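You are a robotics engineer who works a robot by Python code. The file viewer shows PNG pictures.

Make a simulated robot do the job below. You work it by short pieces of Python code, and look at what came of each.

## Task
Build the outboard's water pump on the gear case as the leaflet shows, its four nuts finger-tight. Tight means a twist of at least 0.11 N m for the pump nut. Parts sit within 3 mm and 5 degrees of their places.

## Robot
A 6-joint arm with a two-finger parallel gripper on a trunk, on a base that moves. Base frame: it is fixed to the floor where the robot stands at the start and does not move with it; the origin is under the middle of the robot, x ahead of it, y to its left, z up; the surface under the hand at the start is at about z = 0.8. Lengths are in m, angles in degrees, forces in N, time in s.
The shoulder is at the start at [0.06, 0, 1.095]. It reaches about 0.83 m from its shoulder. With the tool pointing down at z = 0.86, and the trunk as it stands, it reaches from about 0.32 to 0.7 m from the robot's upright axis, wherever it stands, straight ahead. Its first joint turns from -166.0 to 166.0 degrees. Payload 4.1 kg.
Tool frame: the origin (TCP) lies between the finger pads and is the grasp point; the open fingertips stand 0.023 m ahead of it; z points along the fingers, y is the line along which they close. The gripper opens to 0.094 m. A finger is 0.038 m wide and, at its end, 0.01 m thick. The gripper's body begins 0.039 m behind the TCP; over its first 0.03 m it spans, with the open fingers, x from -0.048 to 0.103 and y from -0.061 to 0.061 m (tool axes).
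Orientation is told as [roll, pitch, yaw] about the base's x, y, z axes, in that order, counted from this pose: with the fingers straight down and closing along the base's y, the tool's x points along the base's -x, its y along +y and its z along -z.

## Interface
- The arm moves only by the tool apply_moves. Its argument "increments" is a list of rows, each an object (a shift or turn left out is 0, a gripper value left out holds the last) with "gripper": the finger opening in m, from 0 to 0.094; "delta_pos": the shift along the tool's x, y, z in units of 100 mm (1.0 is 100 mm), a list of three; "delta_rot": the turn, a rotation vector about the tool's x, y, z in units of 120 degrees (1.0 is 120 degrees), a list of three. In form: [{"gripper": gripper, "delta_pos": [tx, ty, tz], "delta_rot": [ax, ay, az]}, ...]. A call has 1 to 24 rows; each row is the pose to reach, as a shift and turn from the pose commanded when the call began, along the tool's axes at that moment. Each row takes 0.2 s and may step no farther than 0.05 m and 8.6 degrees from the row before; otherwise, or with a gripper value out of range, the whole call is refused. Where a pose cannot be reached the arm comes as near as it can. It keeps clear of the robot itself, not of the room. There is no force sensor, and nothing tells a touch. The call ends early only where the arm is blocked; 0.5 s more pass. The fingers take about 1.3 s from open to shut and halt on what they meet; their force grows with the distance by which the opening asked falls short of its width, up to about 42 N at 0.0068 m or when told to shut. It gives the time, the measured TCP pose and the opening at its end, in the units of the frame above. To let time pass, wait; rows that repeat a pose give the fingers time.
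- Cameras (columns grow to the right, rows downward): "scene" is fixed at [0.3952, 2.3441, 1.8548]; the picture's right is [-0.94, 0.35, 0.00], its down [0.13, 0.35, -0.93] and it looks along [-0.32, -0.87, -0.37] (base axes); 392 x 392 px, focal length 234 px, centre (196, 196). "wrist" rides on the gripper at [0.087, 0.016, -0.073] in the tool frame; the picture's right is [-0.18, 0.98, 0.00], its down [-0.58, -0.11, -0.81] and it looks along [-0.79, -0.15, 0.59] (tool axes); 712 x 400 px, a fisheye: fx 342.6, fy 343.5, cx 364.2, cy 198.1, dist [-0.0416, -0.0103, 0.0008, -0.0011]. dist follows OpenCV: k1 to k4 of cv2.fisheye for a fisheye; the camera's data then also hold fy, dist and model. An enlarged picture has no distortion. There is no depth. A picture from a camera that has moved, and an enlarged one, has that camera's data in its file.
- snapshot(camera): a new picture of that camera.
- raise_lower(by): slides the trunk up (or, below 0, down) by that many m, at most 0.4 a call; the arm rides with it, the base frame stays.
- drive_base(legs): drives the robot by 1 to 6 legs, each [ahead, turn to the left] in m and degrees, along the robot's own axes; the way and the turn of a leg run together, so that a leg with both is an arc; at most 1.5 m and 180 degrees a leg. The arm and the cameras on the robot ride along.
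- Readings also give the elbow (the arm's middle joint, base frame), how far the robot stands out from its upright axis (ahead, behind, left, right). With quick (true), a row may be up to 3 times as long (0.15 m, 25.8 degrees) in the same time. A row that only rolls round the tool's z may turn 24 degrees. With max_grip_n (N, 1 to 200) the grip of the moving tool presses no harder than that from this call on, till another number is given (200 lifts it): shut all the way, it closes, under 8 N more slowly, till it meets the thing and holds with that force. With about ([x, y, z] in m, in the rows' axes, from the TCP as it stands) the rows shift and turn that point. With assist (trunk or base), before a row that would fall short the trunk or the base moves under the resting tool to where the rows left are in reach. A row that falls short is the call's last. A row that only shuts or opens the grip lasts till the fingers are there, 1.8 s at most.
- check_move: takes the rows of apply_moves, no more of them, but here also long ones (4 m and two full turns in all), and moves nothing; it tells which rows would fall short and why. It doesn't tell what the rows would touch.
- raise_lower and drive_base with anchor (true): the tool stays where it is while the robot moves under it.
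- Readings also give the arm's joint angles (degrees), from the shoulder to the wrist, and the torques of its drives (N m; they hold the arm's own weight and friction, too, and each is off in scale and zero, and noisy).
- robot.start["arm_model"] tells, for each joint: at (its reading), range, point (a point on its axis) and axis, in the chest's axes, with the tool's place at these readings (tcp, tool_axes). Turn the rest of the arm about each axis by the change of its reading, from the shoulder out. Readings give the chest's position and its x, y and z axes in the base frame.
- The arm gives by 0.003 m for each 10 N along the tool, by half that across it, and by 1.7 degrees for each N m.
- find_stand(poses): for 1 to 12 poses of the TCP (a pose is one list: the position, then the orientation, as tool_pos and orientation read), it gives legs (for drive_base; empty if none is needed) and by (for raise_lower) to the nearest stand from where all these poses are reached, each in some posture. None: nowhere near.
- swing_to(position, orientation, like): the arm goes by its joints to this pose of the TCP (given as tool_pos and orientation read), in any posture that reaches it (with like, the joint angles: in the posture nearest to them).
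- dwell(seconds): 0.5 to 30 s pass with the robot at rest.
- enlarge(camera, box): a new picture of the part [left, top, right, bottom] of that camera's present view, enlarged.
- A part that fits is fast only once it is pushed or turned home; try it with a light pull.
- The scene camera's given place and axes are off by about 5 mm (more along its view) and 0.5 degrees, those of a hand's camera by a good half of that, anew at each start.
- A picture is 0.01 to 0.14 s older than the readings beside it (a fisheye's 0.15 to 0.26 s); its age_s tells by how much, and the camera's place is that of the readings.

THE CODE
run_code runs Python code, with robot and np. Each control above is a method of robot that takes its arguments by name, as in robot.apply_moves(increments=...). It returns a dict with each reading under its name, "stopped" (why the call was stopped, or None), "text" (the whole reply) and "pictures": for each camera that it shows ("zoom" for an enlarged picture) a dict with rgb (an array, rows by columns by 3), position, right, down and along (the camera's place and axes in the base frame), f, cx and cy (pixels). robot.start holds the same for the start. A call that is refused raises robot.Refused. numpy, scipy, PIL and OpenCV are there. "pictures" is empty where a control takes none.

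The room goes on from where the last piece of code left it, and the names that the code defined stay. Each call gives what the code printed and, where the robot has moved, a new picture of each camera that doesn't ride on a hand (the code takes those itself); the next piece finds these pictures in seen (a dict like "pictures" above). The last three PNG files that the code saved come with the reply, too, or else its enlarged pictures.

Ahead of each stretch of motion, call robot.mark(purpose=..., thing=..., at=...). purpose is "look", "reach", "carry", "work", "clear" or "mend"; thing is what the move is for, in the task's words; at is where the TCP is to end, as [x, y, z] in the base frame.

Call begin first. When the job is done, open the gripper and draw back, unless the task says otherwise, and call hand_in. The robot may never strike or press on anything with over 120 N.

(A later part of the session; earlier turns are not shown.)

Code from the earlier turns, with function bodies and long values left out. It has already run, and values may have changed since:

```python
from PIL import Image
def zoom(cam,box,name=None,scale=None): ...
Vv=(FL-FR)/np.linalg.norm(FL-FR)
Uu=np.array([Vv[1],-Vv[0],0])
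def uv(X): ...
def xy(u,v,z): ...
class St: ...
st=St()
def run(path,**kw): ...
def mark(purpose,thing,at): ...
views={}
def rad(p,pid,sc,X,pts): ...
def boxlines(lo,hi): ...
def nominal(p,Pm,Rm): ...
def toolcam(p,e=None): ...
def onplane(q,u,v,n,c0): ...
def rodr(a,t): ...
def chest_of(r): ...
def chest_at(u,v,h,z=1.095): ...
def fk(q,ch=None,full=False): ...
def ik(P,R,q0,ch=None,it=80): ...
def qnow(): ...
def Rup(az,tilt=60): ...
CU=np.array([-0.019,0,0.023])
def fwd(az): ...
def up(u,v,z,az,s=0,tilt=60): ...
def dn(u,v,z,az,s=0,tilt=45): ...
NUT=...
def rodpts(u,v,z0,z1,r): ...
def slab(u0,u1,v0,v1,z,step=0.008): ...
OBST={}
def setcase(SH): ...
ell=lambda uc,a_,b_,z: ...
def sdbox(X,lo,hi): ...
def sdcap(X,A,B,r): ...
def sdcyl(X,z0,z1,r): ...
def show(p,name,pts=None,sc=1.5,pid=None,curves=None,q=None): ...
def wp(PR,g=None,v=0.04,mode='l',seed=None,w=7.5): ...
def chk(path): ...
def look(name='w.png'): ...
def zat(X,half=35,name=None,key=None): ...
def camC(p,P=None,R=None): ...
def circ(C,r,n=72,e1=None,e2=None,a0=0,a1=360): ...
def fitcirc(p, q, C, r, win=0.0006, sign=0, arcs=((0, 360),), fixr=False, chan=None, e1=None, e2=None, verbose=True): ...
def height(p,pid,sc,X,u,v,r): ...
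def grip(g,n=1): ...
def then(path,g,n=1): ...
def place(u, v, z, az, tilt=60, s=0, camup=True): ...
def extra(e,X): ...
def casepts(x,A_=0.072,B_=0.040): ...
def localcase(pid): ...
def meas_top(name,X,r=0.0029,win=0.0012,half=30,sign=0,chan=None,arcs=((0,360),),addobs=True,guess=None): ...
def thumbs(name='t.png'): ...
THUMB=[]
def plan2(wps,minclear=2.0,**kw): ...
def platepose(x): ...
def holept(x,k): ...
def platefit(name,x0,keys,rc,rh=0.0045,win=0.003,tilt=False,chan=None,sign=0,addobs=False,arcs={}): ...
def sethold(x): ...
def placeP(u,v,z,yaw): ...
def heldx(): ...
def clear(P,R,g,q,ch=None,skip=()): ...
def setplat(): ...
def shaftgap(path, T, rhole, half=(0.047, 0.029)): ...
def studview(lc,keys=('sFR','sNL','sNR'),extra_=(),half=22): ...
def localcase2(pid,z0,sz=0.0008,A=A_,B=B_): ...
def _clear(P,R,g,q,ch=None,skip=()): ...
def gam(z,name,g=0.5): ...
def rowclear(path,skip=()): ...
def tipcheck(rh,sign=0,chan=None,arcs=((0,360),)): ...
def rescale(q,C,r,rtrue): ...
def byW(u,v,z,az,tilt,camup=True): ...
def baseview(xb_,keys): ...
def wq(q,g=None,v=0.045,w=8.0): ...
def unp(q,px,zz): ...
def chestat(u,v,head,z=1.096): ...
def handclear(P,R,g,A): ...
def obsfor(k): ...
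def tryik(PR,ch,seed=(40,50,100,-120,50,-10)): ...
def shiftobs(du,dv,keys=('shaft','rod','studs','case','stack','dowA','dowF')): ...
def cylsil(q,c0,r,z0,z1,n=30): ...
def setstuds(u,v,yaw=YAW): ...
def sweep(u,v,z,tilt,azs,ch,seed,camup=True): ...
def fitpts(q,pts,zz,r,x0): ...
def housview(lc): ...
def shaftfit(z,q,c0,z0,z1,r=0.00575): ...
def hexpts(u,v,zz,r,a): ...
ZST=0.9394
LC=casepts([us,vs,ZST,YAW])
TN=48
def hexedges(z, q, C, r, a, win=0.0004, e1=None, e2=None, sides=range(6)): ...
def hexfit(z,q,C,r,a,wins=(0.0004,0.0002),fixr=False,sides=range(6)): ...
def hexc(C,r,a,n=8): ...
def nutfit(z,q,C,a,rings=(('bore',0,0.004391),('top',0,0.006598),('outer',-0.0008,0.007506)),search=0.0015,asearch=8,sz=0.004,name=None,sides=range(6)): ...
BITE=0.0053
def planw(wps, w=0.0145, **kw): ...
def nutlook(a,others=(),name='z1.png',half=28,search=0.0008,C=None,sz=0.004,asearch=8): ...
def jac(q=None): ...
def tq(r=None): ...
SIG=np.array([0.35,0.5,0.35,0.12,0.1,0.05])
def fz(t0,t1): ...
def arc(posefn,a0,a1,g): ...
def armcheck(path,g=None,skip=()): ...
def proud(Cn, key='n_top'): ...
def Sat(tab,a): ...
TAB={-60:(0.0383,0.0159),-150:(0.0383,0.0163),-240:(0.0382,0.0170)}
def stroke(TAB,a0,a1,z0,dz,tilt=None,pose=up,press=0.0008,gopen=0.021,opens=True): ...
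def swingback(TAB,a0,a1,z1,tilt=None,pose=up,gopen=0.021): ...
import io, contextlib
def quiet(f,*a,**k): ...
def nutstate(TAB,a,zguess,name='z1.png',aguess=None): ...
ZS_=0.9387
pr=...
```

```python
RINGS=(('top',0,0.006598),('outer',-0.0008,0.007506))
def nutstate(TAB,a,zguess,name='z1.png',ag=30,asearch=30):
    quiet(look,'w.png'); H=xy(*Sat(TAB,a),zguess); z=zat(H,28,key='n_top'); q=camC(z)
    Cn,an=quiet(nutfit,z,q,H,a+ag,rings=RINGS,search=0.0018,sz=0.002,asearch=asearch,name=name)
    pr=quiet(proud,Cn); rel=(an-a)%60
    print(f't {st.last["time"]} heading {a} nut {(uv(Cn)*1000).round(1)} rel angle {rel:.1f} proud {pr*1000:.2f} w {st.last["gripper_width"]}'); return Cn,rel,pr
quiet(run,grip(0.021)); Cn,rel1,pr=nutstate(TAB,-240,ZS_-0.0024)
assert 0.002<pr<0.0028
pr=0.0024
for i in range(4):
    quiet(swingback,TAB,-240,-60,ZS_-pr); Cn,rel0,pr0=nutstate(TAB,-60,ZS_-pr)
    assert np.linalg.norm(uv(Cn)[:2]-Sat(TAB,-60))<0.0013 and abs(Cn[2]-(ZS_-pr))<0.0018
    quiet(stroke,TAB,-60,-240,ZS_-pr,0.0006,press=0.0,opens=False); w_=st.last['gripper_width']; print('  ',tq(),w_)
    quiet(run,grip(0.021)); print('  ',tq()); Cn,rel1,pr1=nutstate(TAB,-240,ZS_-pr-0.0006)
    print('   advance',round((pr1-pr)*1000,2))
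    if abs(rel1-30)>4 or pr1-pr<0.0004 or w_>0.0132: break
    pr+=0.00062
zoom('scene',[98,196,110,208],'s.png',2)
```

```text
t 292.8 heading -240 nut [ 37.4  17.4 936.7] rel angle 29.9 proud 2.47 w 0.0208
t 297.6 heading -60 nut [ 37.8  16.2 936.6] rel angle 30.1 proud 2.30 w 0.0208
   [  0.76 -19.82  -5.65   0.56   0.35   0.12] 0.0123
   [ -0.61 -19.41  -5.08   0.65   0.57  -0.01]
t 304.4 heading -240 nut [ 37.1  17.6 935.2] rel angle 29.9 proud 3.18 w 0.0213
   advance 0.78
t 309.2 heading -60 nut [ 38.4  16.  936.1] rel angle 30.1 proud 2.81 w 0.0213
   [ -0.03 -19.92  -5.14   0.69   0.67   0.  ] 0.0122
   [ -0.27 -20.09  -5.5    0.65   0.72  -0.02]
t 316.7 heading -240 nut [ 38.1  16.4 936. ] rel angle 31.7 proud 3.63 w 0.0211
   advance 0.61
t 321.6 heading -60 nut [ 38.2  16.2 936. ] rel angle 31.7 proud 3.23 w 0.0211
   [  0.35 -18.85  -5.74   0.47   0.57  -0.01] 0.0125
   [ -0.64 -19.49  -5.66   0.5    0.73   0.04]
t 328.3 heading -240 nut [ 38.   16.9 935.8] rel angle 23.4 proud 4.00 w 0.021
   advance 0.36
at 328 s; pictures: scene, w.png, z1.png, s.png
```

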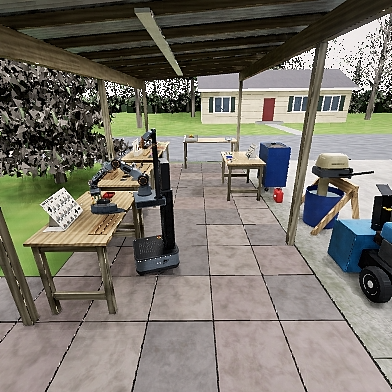

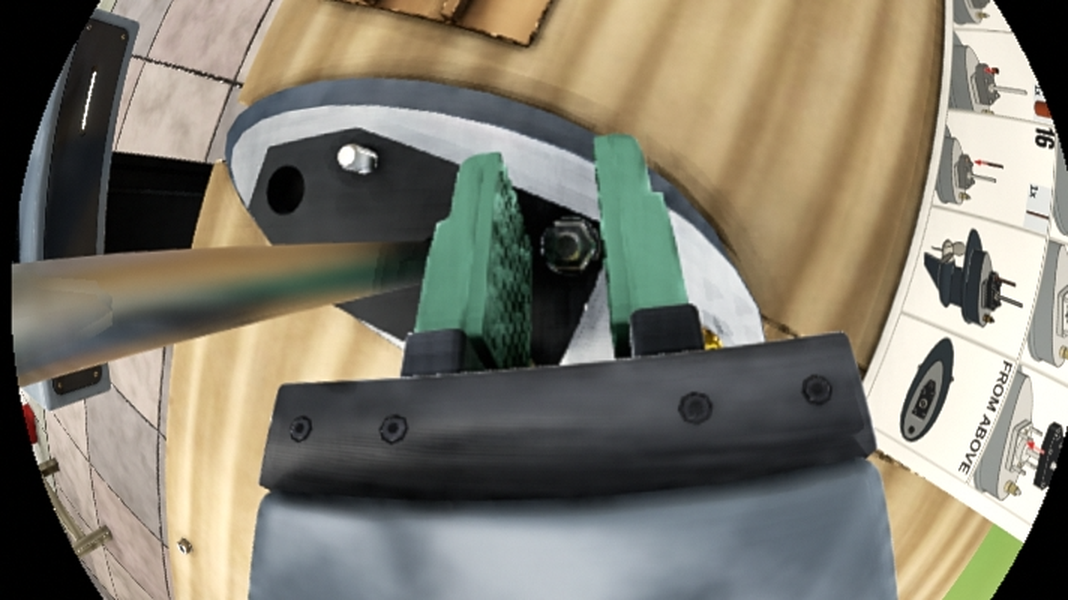

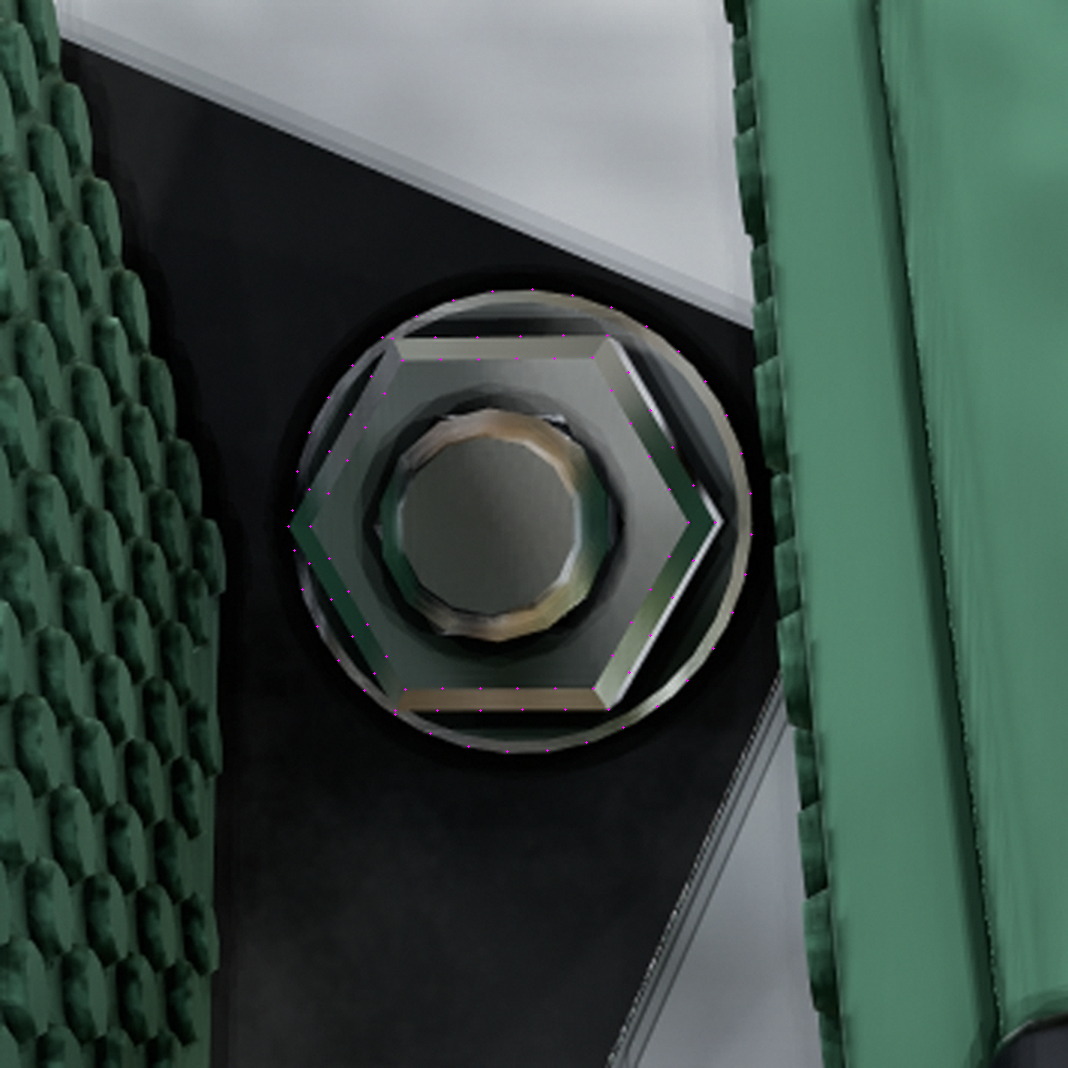

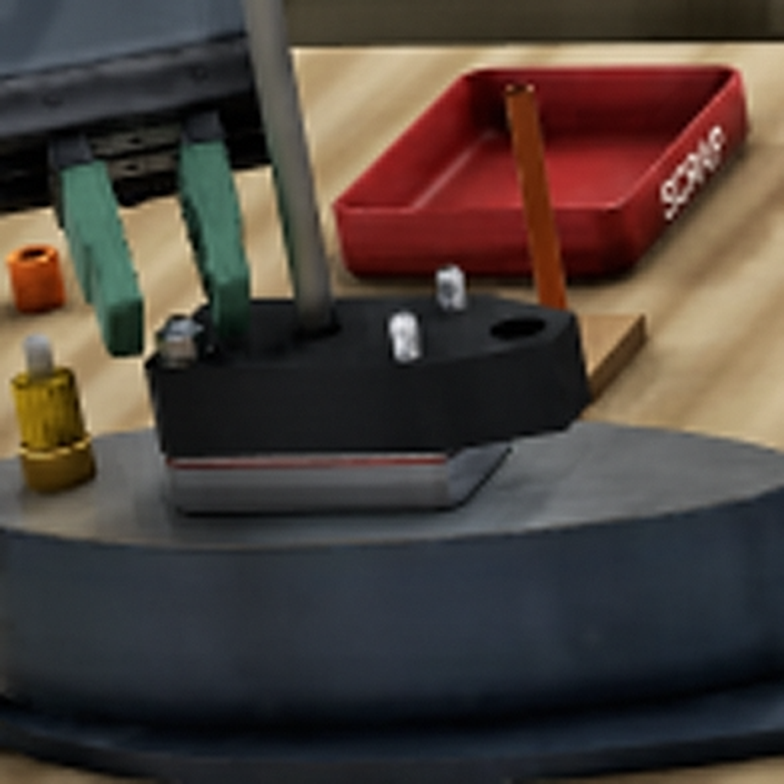

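```python
pr=0.0036; a0=-186.6
quiet(swingback,TAB,-240,a0,ZS_-0.0033); Cn,rel0,pr0=nutstate(TAB,a0,ZS_-0.0033); t0=tq(); print(t0)
Sx=uv(Cn)[:2]; zc=(st.P+st.R@CU)[2]
path=[(st.P,st.R,0.005)]+arc(lambda a,t:up(*Sx,zc,a,0,TN),a0,a0-16,0.005)
mark('work','pump nut',path[-1][0]); r=run(path,max_grip_n=30); t1=tq(); print(t1)
T2={0:tuple(Sx)}; Cn,rel1,pr1=nutstate(T2,a0-16,ZS_-0.0033,ag=38,asearch=14)
```

```text
t 330.3 heading -186.6 nut [ 38.5  16.2 934.8] rel angle 30.3 proud 3.50 w 0.021
[ -0.41 -22.38  -6.15   0.26   0.93   0.01]
t 332.4 uv [0.0407 0.014  0.9596] err mm [-1.8 -0.6 -0. ] deg [-0.    0.    0.36] w 0.0125 stop None
  q [5.4, 58.4, 0.0, 64.0, 25.3, 99.1, 29.0] tq [0.45, -21.87, 0.18, -5.41, 0.56, 0.72, 0.07] chest [0.0537, -0.0932, 1.0942]
[  0.45 -21.87  -5.41   0.56   0.72   0.07]
t 332.4 heading -202.6 nut [ 37.9  15.2 935.2] rel angle 35.8 proud 1.53 w 0.0125
at 332 s; pictures: scene, w.png, z1.png
```

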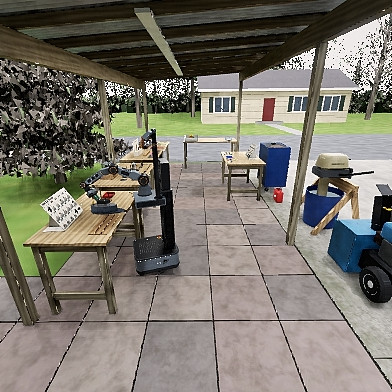

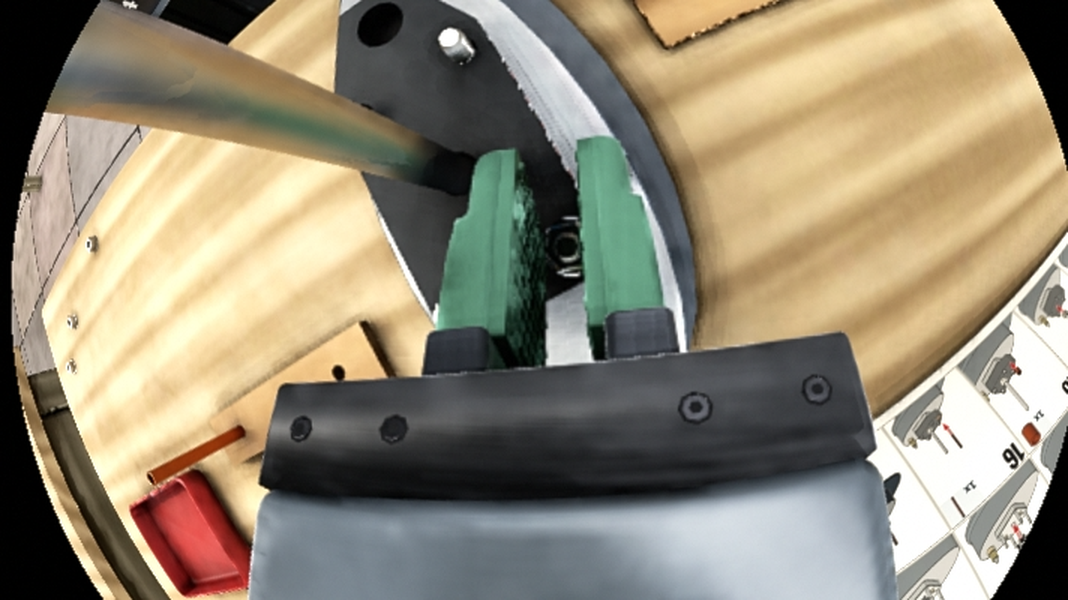

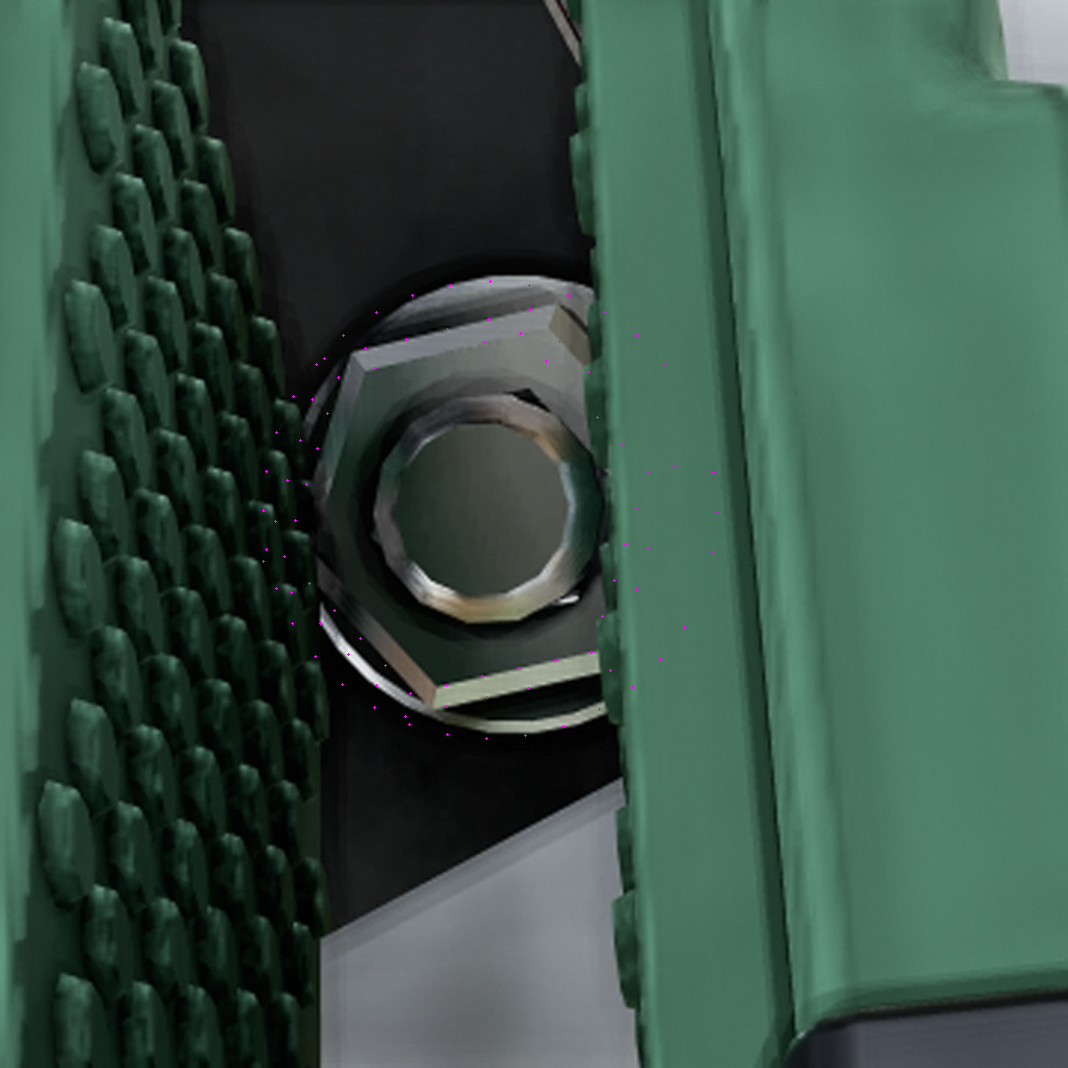

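```python
def wrench(d,q=None):
    Jv,axs=jac(q); A=np.c_[Jv,axs[:,2]]; x,res,_,_=np.linalg.lstsq(A/SIG[:,None],d/SIG,rcond=None); cov=np.linalg.inv((A/SIG[:,None]).T@(A/SIG[:,None]))
    print('force',np.array([x[:3]@Uu,x[:3]@Vv,x[2]]).round(1),'twist',round(x[3],3),'+-',round(np.sqrt(cov[3,3]),3))
path=arc(lambda a,t:up(*Sx,zc,a,0,TN),a0-16,a0-32,0.005); r=run(path); t1=tq()
r=run(grip(0.021)); t2=tq(); wrench(t1-t2)
Cn,rel1,pr1=nutstate(T2,a0-32,ZS_-0.0035,ag=45,asearch=30); zoom('scene',[98,196,110,208],'s.png',2)
```

```text
t 333.6 uv [0.0397 0.0135 0.9587] err mm [-2.2  0.  -0.9] deg [ 0.23 -0.17  0.26] w 0.0137 stop None
  q [8.3, 53.6, 0.0, 73.5, 33.6, 89.8, 36.0] tq [0.45, -20.59, 0.13, -6.04, 0.36, 0.53, 0.12] chest [0.0536, -0.0931, 1.0942]
t 334.5 uv [0.0414 0.012  0.958 ] err mm [-0.5 -1.5 -1.6] deg [ 0.23 -0.17  0.16] w 0.021 stop None
  q [8.4, 53.6, 0.0, 73.5, 33.6, 89.7, 36.0] tq [-0.29, -20.87, 0.19, -5.28, 0.56, 0.74, 0.02] chest [0.0537, -0.0932, 1.0942]
force [ 1.2 -1.4 -0.1] twist -0.112 +- 0.068
t 334.5 heading -218.6 nut [ 38.1  16.8 935.6] rel angle 52.2 proud 3.62 w 0.021
at 335 s; pictures: scene, w.png, z1.png, s.png
```

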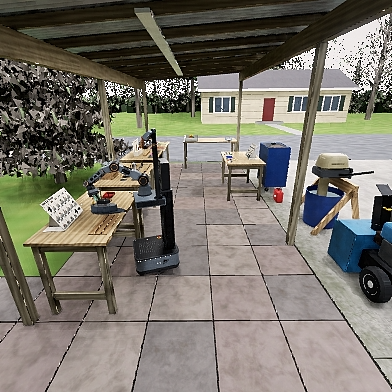

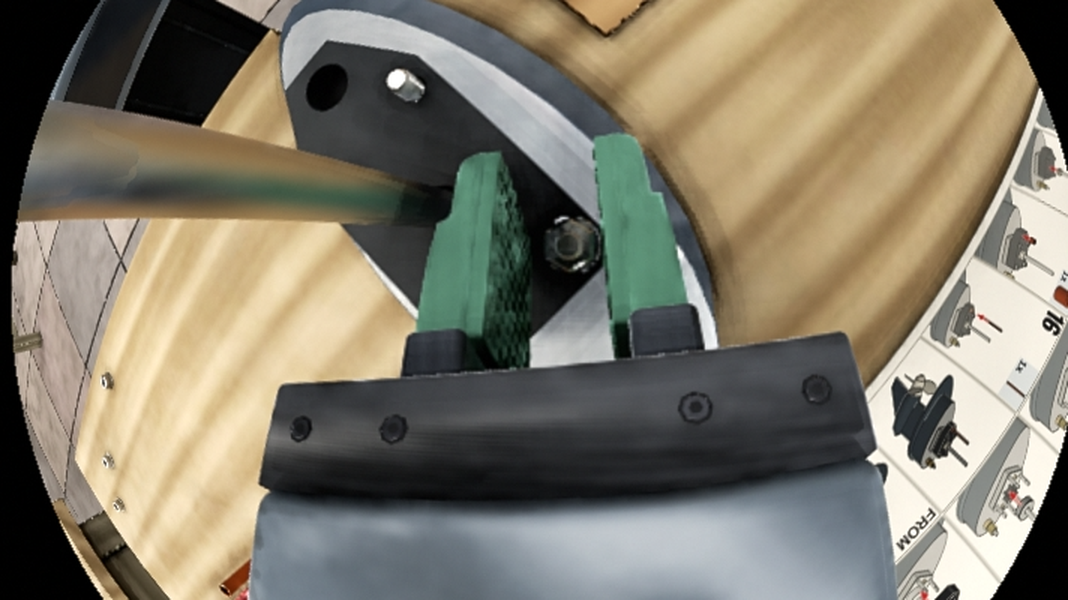

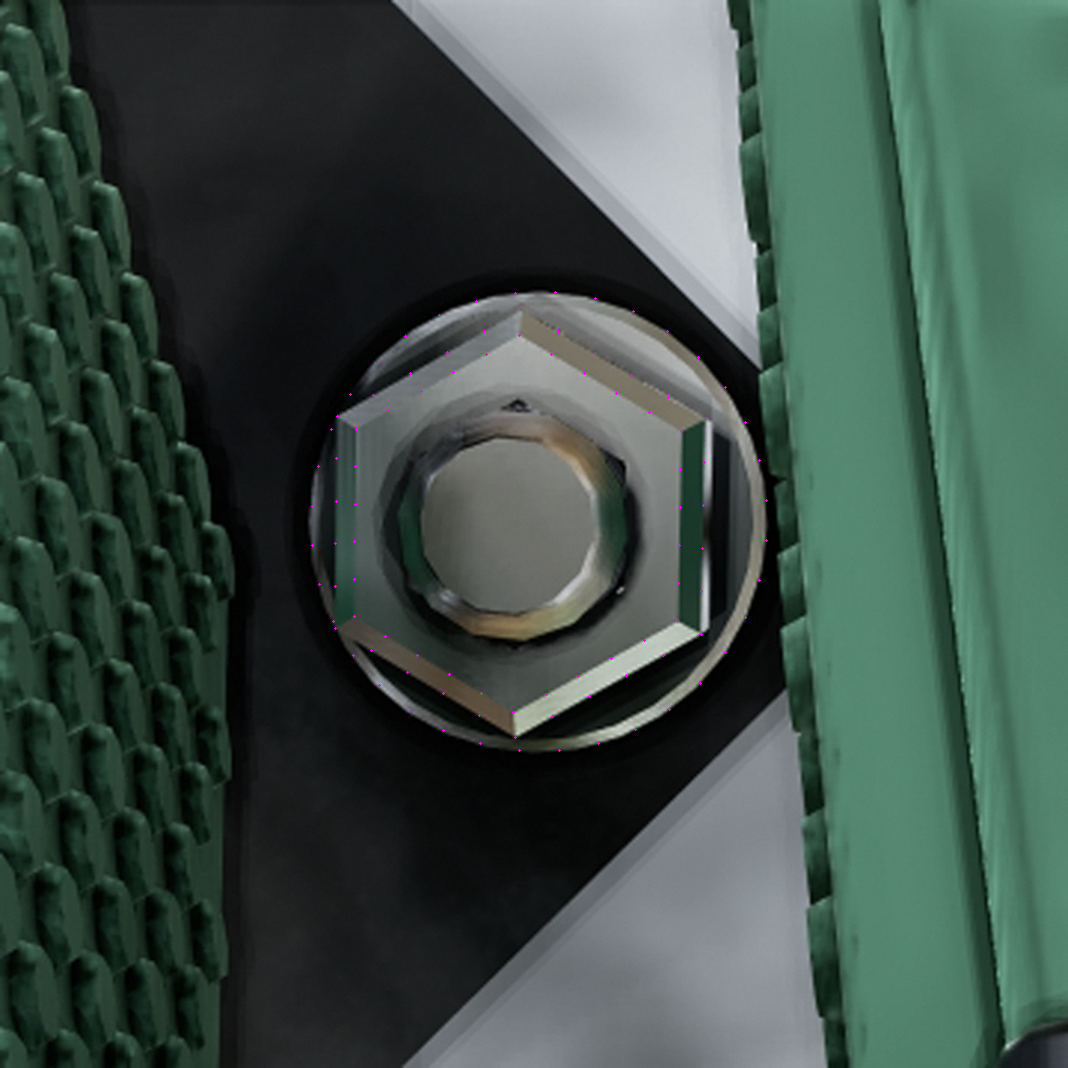

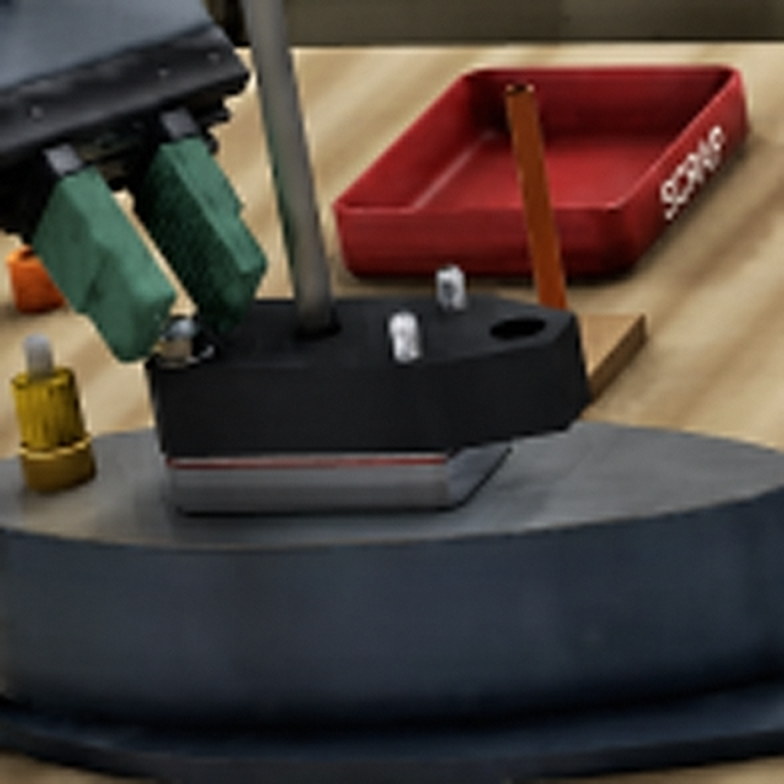

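```python
OBST['sFL']=[(*xy(0.0384+0.005*np.cos(t),0.0161+0.005*np.sin(t),zz),0.0027) for t in np.arange(0,6.28,0.52) for zz in(0.929,0.9328)]+[(*LC['sFL'][:2],ZST-0.003,0.004)]
ims=[]
for n in 'DCB':
    X=xy(NUT[n][0]+0.001,NUT[n][1],0.806); z=zat(X,9,key='far'+n); ims.append(np.array(Image.fromarray(z['rgb']).resize((534,534),Image.LANCZOS)))
Image.fromarray(np.hstack(ims)).save('z1.png')
print([k for k in robot.snapshot(camera='scene')])
for n in 'DCB':
    z=views['far'+n]; q=camC(z); print(n,z['rgb'].shape,z['f'])
```

```text
['stopped', 'text', 'taken', 'pictures']
D (712, 712, 3) 2656.1
C (712, 712, 3) 2656.1
B (712, 712, 3) 2656.1
at 335 s; pictures: z1.png
```

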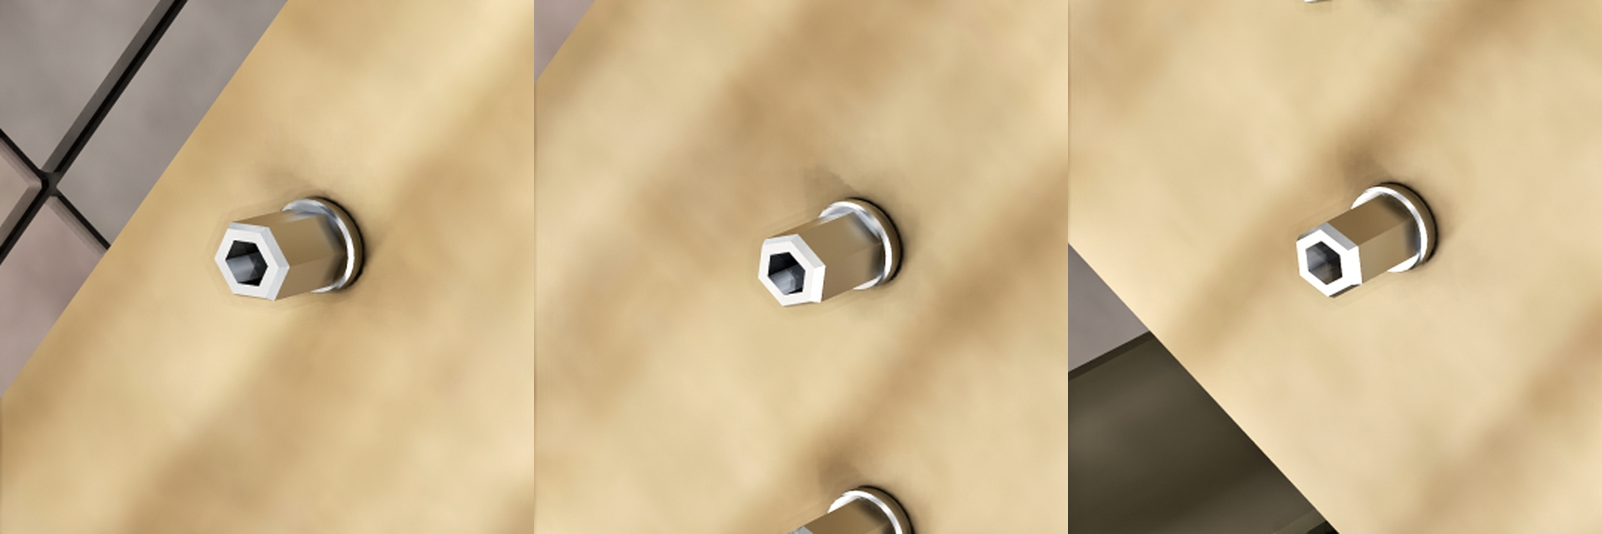

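```python
k=712/534
B6={'D':[(235,240),(257,243),(267,267),(256,286),(236,282),(225,260)],'C':[(776,251),(797,249),(806,269),(798,291),(778,294),(767,273)],'B':[(1322,240),(1340,252),(1342,274),(1327,284),(1309,272),(1306,250)]}
NA={}
for j,n in enumerate('DCB'):
    q=camC(views['far'+n]); U=np.array([uv(x) for x in unp(q,(np.array(B6[n])-[534*j,0])*k,0.8085)]); c=U.mean(0); d=U-c
    a=np.degrees(np.angle(np.exp(6j*np.arctan2(d[:,1],d[:,0])).mean()))/6; NA[n]=a
    print(n,(c*1000).round(1),np.hypot(d[:,0],d[:,1]).mean()*1000,'corner angle',round(a,1),'grip headings',[round(a+30-60*i) for i in range(2,5)], NUT[n])
```

```text
D [-213.  -394.1  808.5] 4.406567551878508 corner angle -23.3 grip headings [-113, -173, -233] [-0.2081 -0.3905  0.805 ]
C [-177.3 -495.4  808.5] 4.691359619534406 corner angle -15.1 grip headings [-105, -165, -225] [-0.173  -0.4888  0.805 ]
B [-142.  -542.2  808.5] 4.422851680062778 corner angle 14.5 grip headings [-75, -135, -195] [-0.1369 -0.536   0.805 ]
at 335 s; pictures: none, as the robot has not moved
```

```python
nD=np.array([-0.209,-0.391,0.8085]); AZN=-173.3
pre=up(nD[0],nD[1],nD[2]+0.02,AZN,0.0,TN)
w1=(st.P+[0,0,0.02],st.R); w2=up(0.075,-0.05,0.965,-210,0,TN)
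path=plan2([wp(w1,0.021,v=0.018),wp(w2,0.028,v=0.035),wp(up(-0.10,-0.27,0.945,-185,0,TN),0.028,v=0.045),wp(up(-0.205,-0.388,0.865,AZN,0,TN),0.028,v=0.042),wp(pre,0.028,v=0.025)],minclear=1,skip=('sFL',)); rowclear(path); chk(path)
```

```text
18 rows; end q [ 50.  47. 113. -31.  64. -14.] range [  8.  37.  62. -31.  64. -15.] [ 50.  56. 114.  34. 104.  37.]
  clear [('tip', 'hous', 8.0, 0), ('tip', 'shaft', 9.3, 1), ('finger', 'shaft', 10.2, 0), ('part', 'nutD', 13.1, 17), ('part', 'sFR', 16.0, 2)]
5:3tip-sFL 12:9tip-sFL 23:10tip-shaft 31:24par-sFR 32:38par-sFR 40:55tip-sFR 43:84tip-hous 43:84bum-tube 43:67bum-tube 43:68bum-tube 42:76bum-tube 40:84bum-tube 40:81tip-robot 40:65tip-robot 37:57par-nutD 28:36par-nutD 17:20par-nutD 6:13par-nutD
every row is in reach
at 335 s; pictures: scene
```

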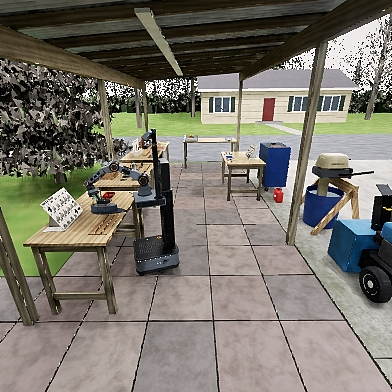

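```python
st.box=None
mark('reach','pump nut',pre[0]); r=run(path); look('w.png'); zoom('scene',[98,196,110,208],'s.png',2)
z=zat(xy(*nD),30,key='n_pre'); q=camC(z); Cn,an=nutfit(z,q,xy(*nD),AZN+30,search=0.004,name='z1.png')
```

```text
t 339.1 uv [-0.2051 -0.3903  0.8566] err mm [-0.4  0.2 -1.4] deg [0.17 0.17 0.21] w 0.0276 stop None
  q [50.0, 47.1, 0.0, 113.4, -31.4, 64.1, -13.7] tq [-0.73, -16.89, 0.22, -2.13, -0.17, 0.97, 0.05] chest [0.0537, -0.0932, 1.0942]
pid 108 cam-based tool minus cmd mm [ 0.6  0.4 -1.5] deg [0.25 0.07 0.16]
nut [-208.9  -389.97  810.15] angle -139.9 n 151 mad 0.009
at 339 s; pictures: scene, w.png, s.png, z1.png
```

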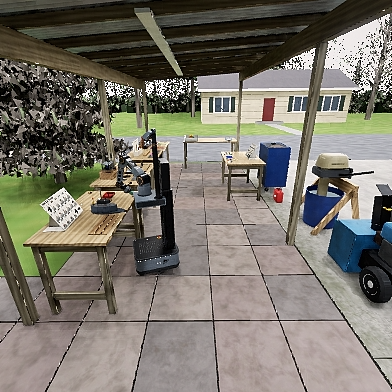

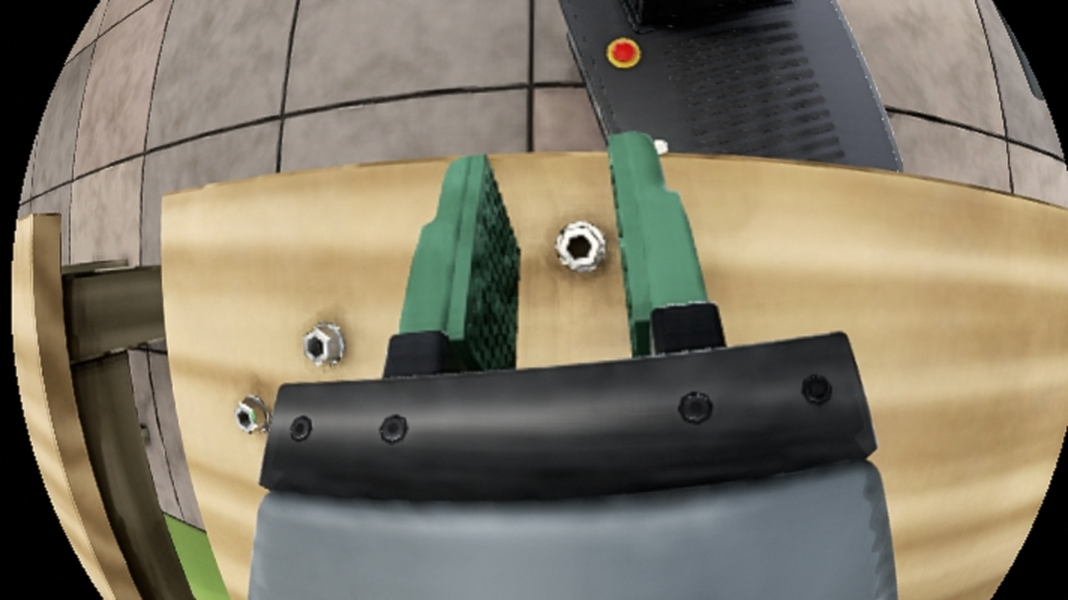

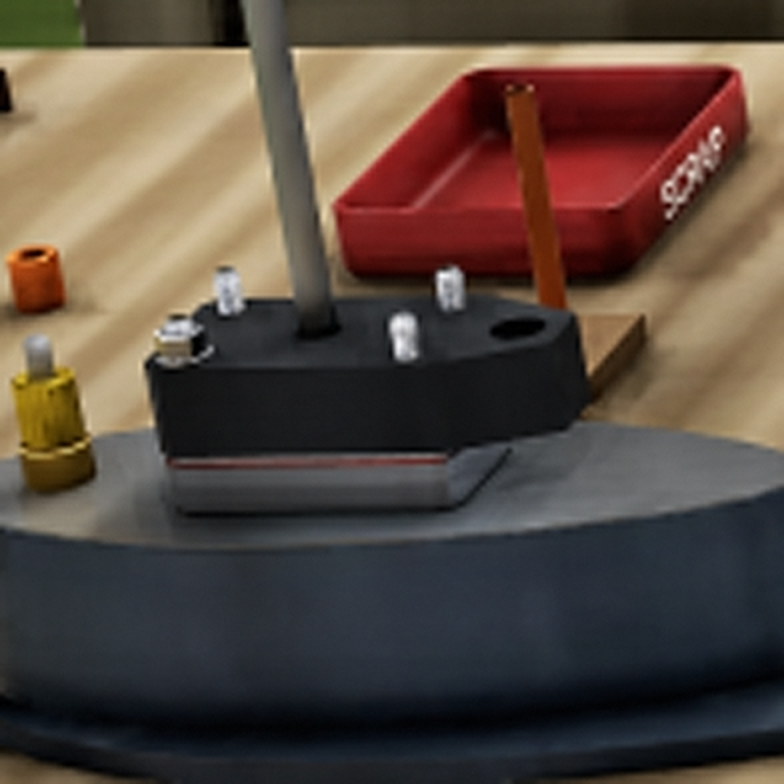

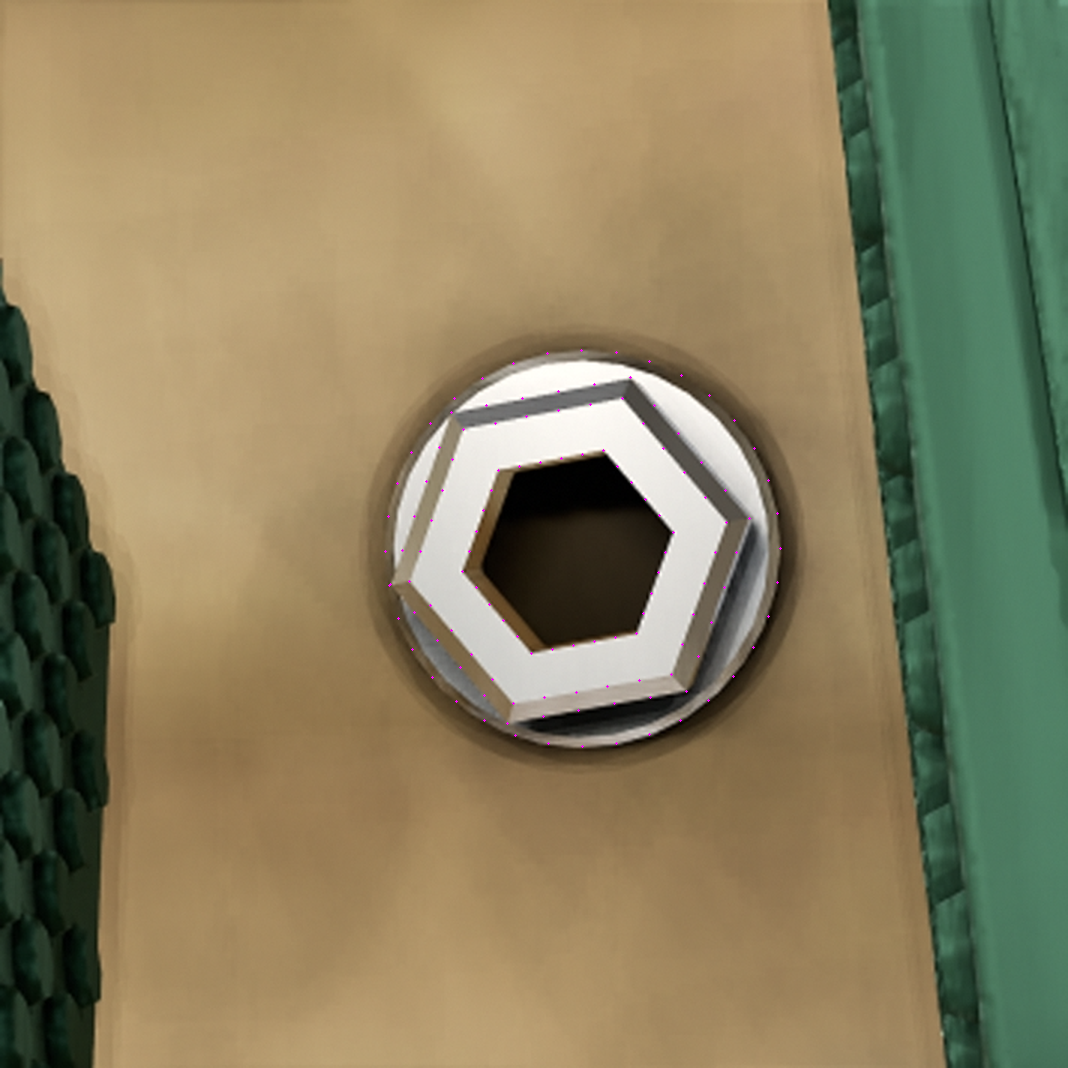

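```python
NP={}
for n,g_ in (('C',(-0.174,-0.490)),('B',(-0.138,-0.536))):
    X=xy(*g_,0.8098); z2=zat(X,18,key='far'+n); C_,a_=nutfit(z2,camC(z2),X,NA[n]+3,rings=(('bore',0,0.004391),('top',0,0.006598)),search=0.004,sz=0.0003); NP[n]=(uv(C_),a_)
nD=uv(Cn); AZN=an-30
Pg=up(nD[0],nD[1],nD[2]-0.0003-BITE,AZN,0,TN)
path=plan2([wp(Pg,0.022,v=0.011)],skip=('nutD',),minclear=1)
mark('reach','pump nut',Pg[0]); r=run(then(path,0.009),max_grip_n=20); look('w.png')
z=zat(Cn,28,key='n_grip'); q=camC(z); Cn3,an3=nutfit(z,q,Cn,an,name='z1.png',search=0.001); print('bite',(Cn3[2]-(st.P+st.R@CU)[2])*1000)
```

```text
nut [-173.13 -489.85  810.52] angle -3.5 n 108 mad 0.014
nut [-138.29 -535.26  810.99] angle 11.4 n 101 mad 0.014
4 rows; end q [ 49.  50. 113. -34.  61. -12.] range [ 49.  47. 113. -34.  61. -14.] [ 50.  50. 113. -32.  64. -12.]
  clear [('tip', 'bench', 6.8, 3), ('bump', 'bench', 26.7, 3), ('body', 'bench', 37.0, 3), ('body', 'nutC', 68.0, 3), ('finger', 'nutC', 73.0, 3)]
t 342.6 uv [-0.2048 -0.3883  0.8323] err mm [-0.2  0.9 -1.8] deg [ 0.2  -0.03  0.32] w 0.0124 stop None
  q [49.0, 50.7, 0.0, 113.0, -34.3, 60.9, -12.5] tq [-0.25, -16.63, 0.12, -2.37, -0.15, 0.84, 0.01] chest [0.0537, -0.0932, 1.0942]
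pid 109 cam-based tool minus cmd mm [ 0.1  1.4 -1.2] deg [ 0.21 -0.03  0.22]
nut [-209.15 -390.17  809.78] angle -140.0 n 126 mad 0.01
bite 5.2257424143828946
at 343 s; pictures: scene, w.png, z1.png
```

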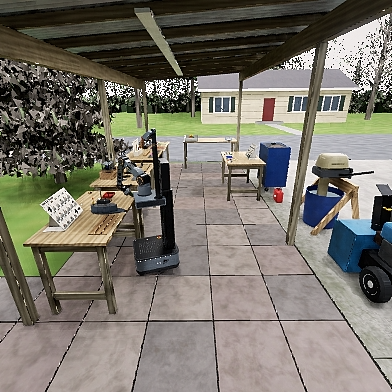

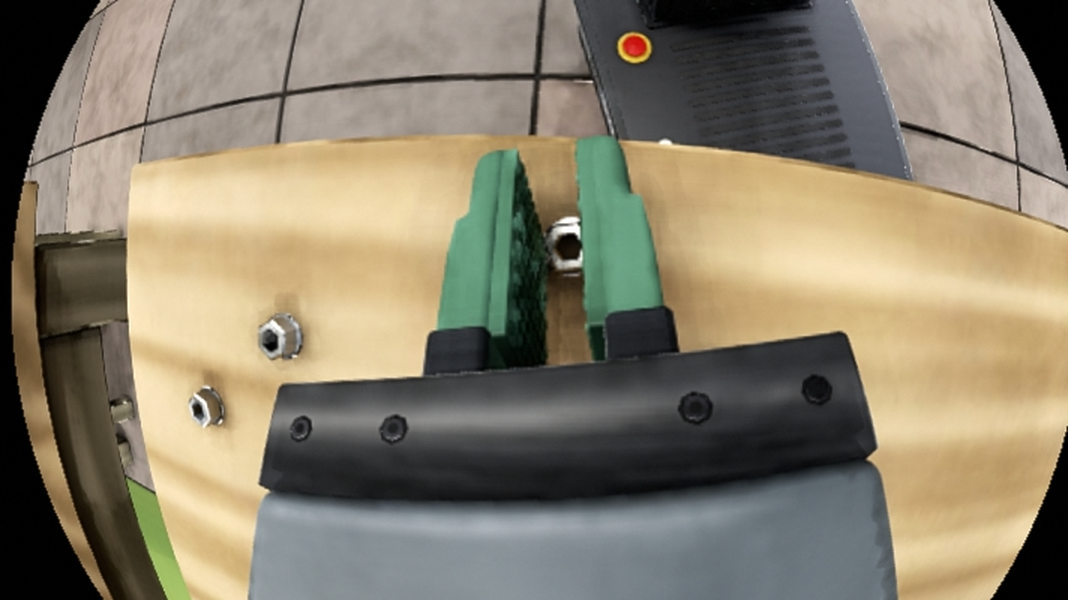

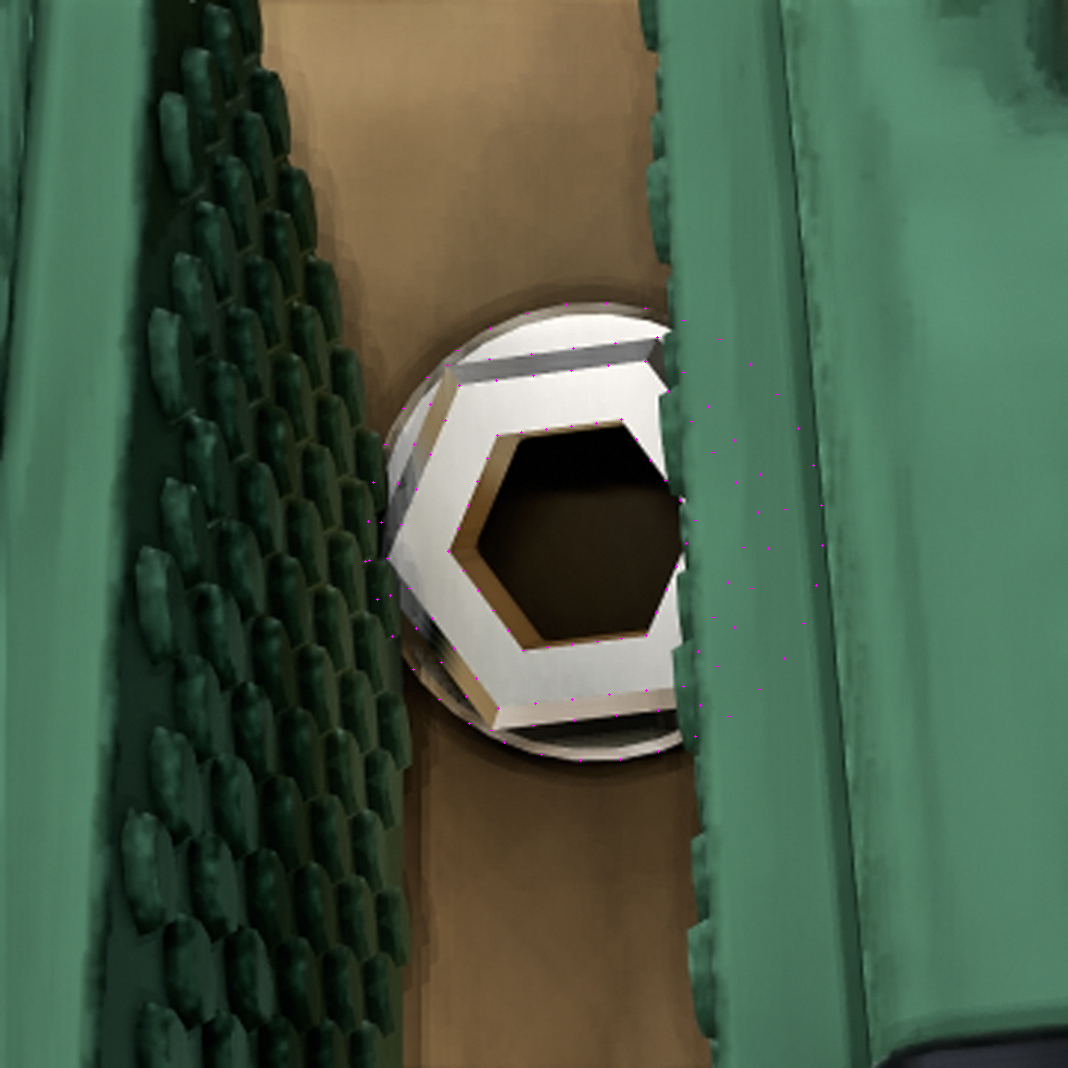

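```python
sethold(np.r_[uv(Cn3),AZN,0,0]); OBST.pop('nutD'); st.box=((-0.008,-0.008,-0.009),(0.008,0.008,0)); st.boxskip=()
S=np.array([0.0379,-0.0238]); Pe=placeP(S[0],S[1],0.9385+0.012,-120)
path=planw([wp((st.P+[0,0,0.03],st.R),v=0.022),wp(placeP(-0.10,-0.28,0.94,-160),v=0.044),wp(placeP(0.055,-0.085,0.972,-132),v=0.044),wp(placeP(S[0]+0.002,S[1],0.966,-120),v=0.03),wp(Pe,v=0.012)],w=0.013,minclear=1); rowclear(path); chk(path)
q_=st.qend; out=[]
for a in range(-120,-301,-10):
    P,R=up(*S,0.9300,a,0,TN); q_,e=ik(P,R,q_); c_=_clear(P,R,0.021,q_,None,('sFR','hous'))[0]; out.append(f'{a}:{c_[0]}{c_[1][:3]}-{c_[2]}'+(' MISS' if e>3e-4 else ''))
print(out,q_.round(0))
```

```text
17 rows; end q [ -9.  54.  69. -25.  99. -28.] range [ -9.  36.  67. -34.  62. -29.] [ 49.  54. 115. -20. 102. -13.]
  clear [('part', 'sFR', 1.1, 16), ('body', 'shaft', 6.4, 13), ('tip', 'sFR', 6.6, 16), ('tip', 'bench', 12.7, 0), ('finger', 'shaft', 14.6, 16)]
6:13tip-bench 16:28tip-bench 30:51tip-bench 41:74tip-robot 43:82wri-tube 43:74bum-tube 42:65bum-tube 43:67bum-tube 43:83tip-tube 43:72wri-shaft 43:54bod-shaft 41:41bod-shaft 33:25bod-shaft 28:6bod-shaft 18:10bod-shaft 8:4par-sFR 3:1par-sFR
every row is in reach
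['-120:7.3cam-shaft', '-130:5.7cam-shaft', '-140:4.4cam-shaft', '-150:6.5cam-shaft', '-160:4.1tip-shaft', '-170:1.8tip-shaft', '-180:4.1tip-shaft', '-190:6.9tip-shaft', '-200:9.2tip-shaft', '-210:11.9tip-shaft', '-220:8.5tip-shaft', '-230:6.3tip-shaft', '-240:3.2tip-shaft', '-250:2.0tip-shaft', '-260:5.1tip-shaft', '-270:9.0tip-shaft', '-280:9.3fin-shaft', '-290:10.3fin-shaft', '-300:9.2bod-shaft'] [ 15.  29. 121.  91.  39.  43.]
at 343 s; pictures: scene
```

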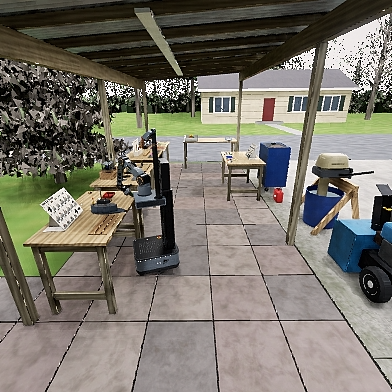

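```python
path=planw([wp((st.P+[0,0,0.03],st.R),v=0.022),wp(placeP(-0.09,-0.28,0.94,-162),v=0.044),wp(placeP(0.07,-0.08,0.972,-138),v=0.044),wp(placeP(S[0]+0.005,S[1],0.966,-122),v=0.028),wp(Pe,v=0.012)],w=0.013,minclear=1); rowclear(path); chk(path)
mark('carry','pump nut',placeP(S[0],S[1],0.940,-120)[0]); r=run(path); look('w.png')
def overstud(k_,a,others,zs=0.9385):
    H=st.P+st.R@st.hold
    z=zat(H,28,key='n_top'); q=camC(z); Cn4,an4=nutfit(z,q,H,a+30,search=0.0005,sz=0.0005); THUMB.clear()
    for kk in others: meas_top(kk,xy(*uv(LC[kk])[:2],uv(LC[kk])[2]-ZST+zs),r=0.00293 if kk!='rod' else 0.003,win=0.002,half=22)
    Cs,rs=meas_top(k_,xy(*uv(H)[:2],zs),r=0.00293,win=0.0016,half=28,arcs=((a-20,a+190),)); thumbs()
    xl=localcase2(st.pid,zs,0.002)
    show(z,'z1.png',q=q,curves=[hexc(Cn4,0.004391,an4,5),circ(Cs,rs,48)]); return Cn4,Cs,xl
Cn4,Cs,xl=overstud('sFR',-120,('sNR','sNL'))
```

```text
18 rows; end q [ -9.  54.  69. -25.  99. -28.] range [ -9.  38.  60. -34.  62. -28.] [ 49.  57. 115. -18. 106. -13.]
  clear [('part', 'sFR', 1.1, 17), ('tip', 'sFR', 6.6, 17), ('body', 'shaft', 11.1, 17), ('tip', 'bench', 12.5, 0), ('finger', 'shaft', 14.6, 17)]
6:12tip-bench 15:27tip-bench 28:49tip-bench 40:71tip-bench 42:79wri-tube 42:71bum-tube 41:61bum-tube 41:58bum-tube 42:75par-tube 42:84tip-tube 42:74bod-shaft 42:59bod-shaft 34:46bod-shaft 26:30bod-shaft 25:14bod-shaft 16:11par-sFR 8:4par-sFR 3:1par-sFR
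every row is in reach
t 346.7 uv [ 0.0381 -0.0194  0.9756] err mm [-2.   0.3  0.8] deg [ 0.08 -0.2   0.13] w 0.0123 stop None
  q [-8.6, 54.2, 0.0, 69.1, -24.5, 98.5, -27.9] tq [-0.03, -22.0, 0.07, -5.6, -0.34, 0.81, -0.02] chest [0.0536, -0.0932, 1.0942]
pid 110 cam-based tool minus cmd mm [-2.1 -0.1  0.5] deg [ 0.12 -0.06 -0.01]
nut [ 37.9  -23.79 950.57] angle -90.1 n 111 mad 0.009
sNR [-34.14 -24.39 938.5 ] dia 5.94 moved [-0.33 -0.46]
sNL [-34.75  14.75 938.5 ] dia 5.85 moved [-1.36 -1.33]
sFR [ 38.23 -24.79 938.5 ] dia 6.02 moved [ 0.33 -0.99]
local case [  1.84  -4.75 938.94] 0.27 res [-4.6 -9.9 -0.7 10.2  5.7 -0.3  4.4  0.2]
at 347 s; pictures: scene, w.png, t.png, z1.png
```

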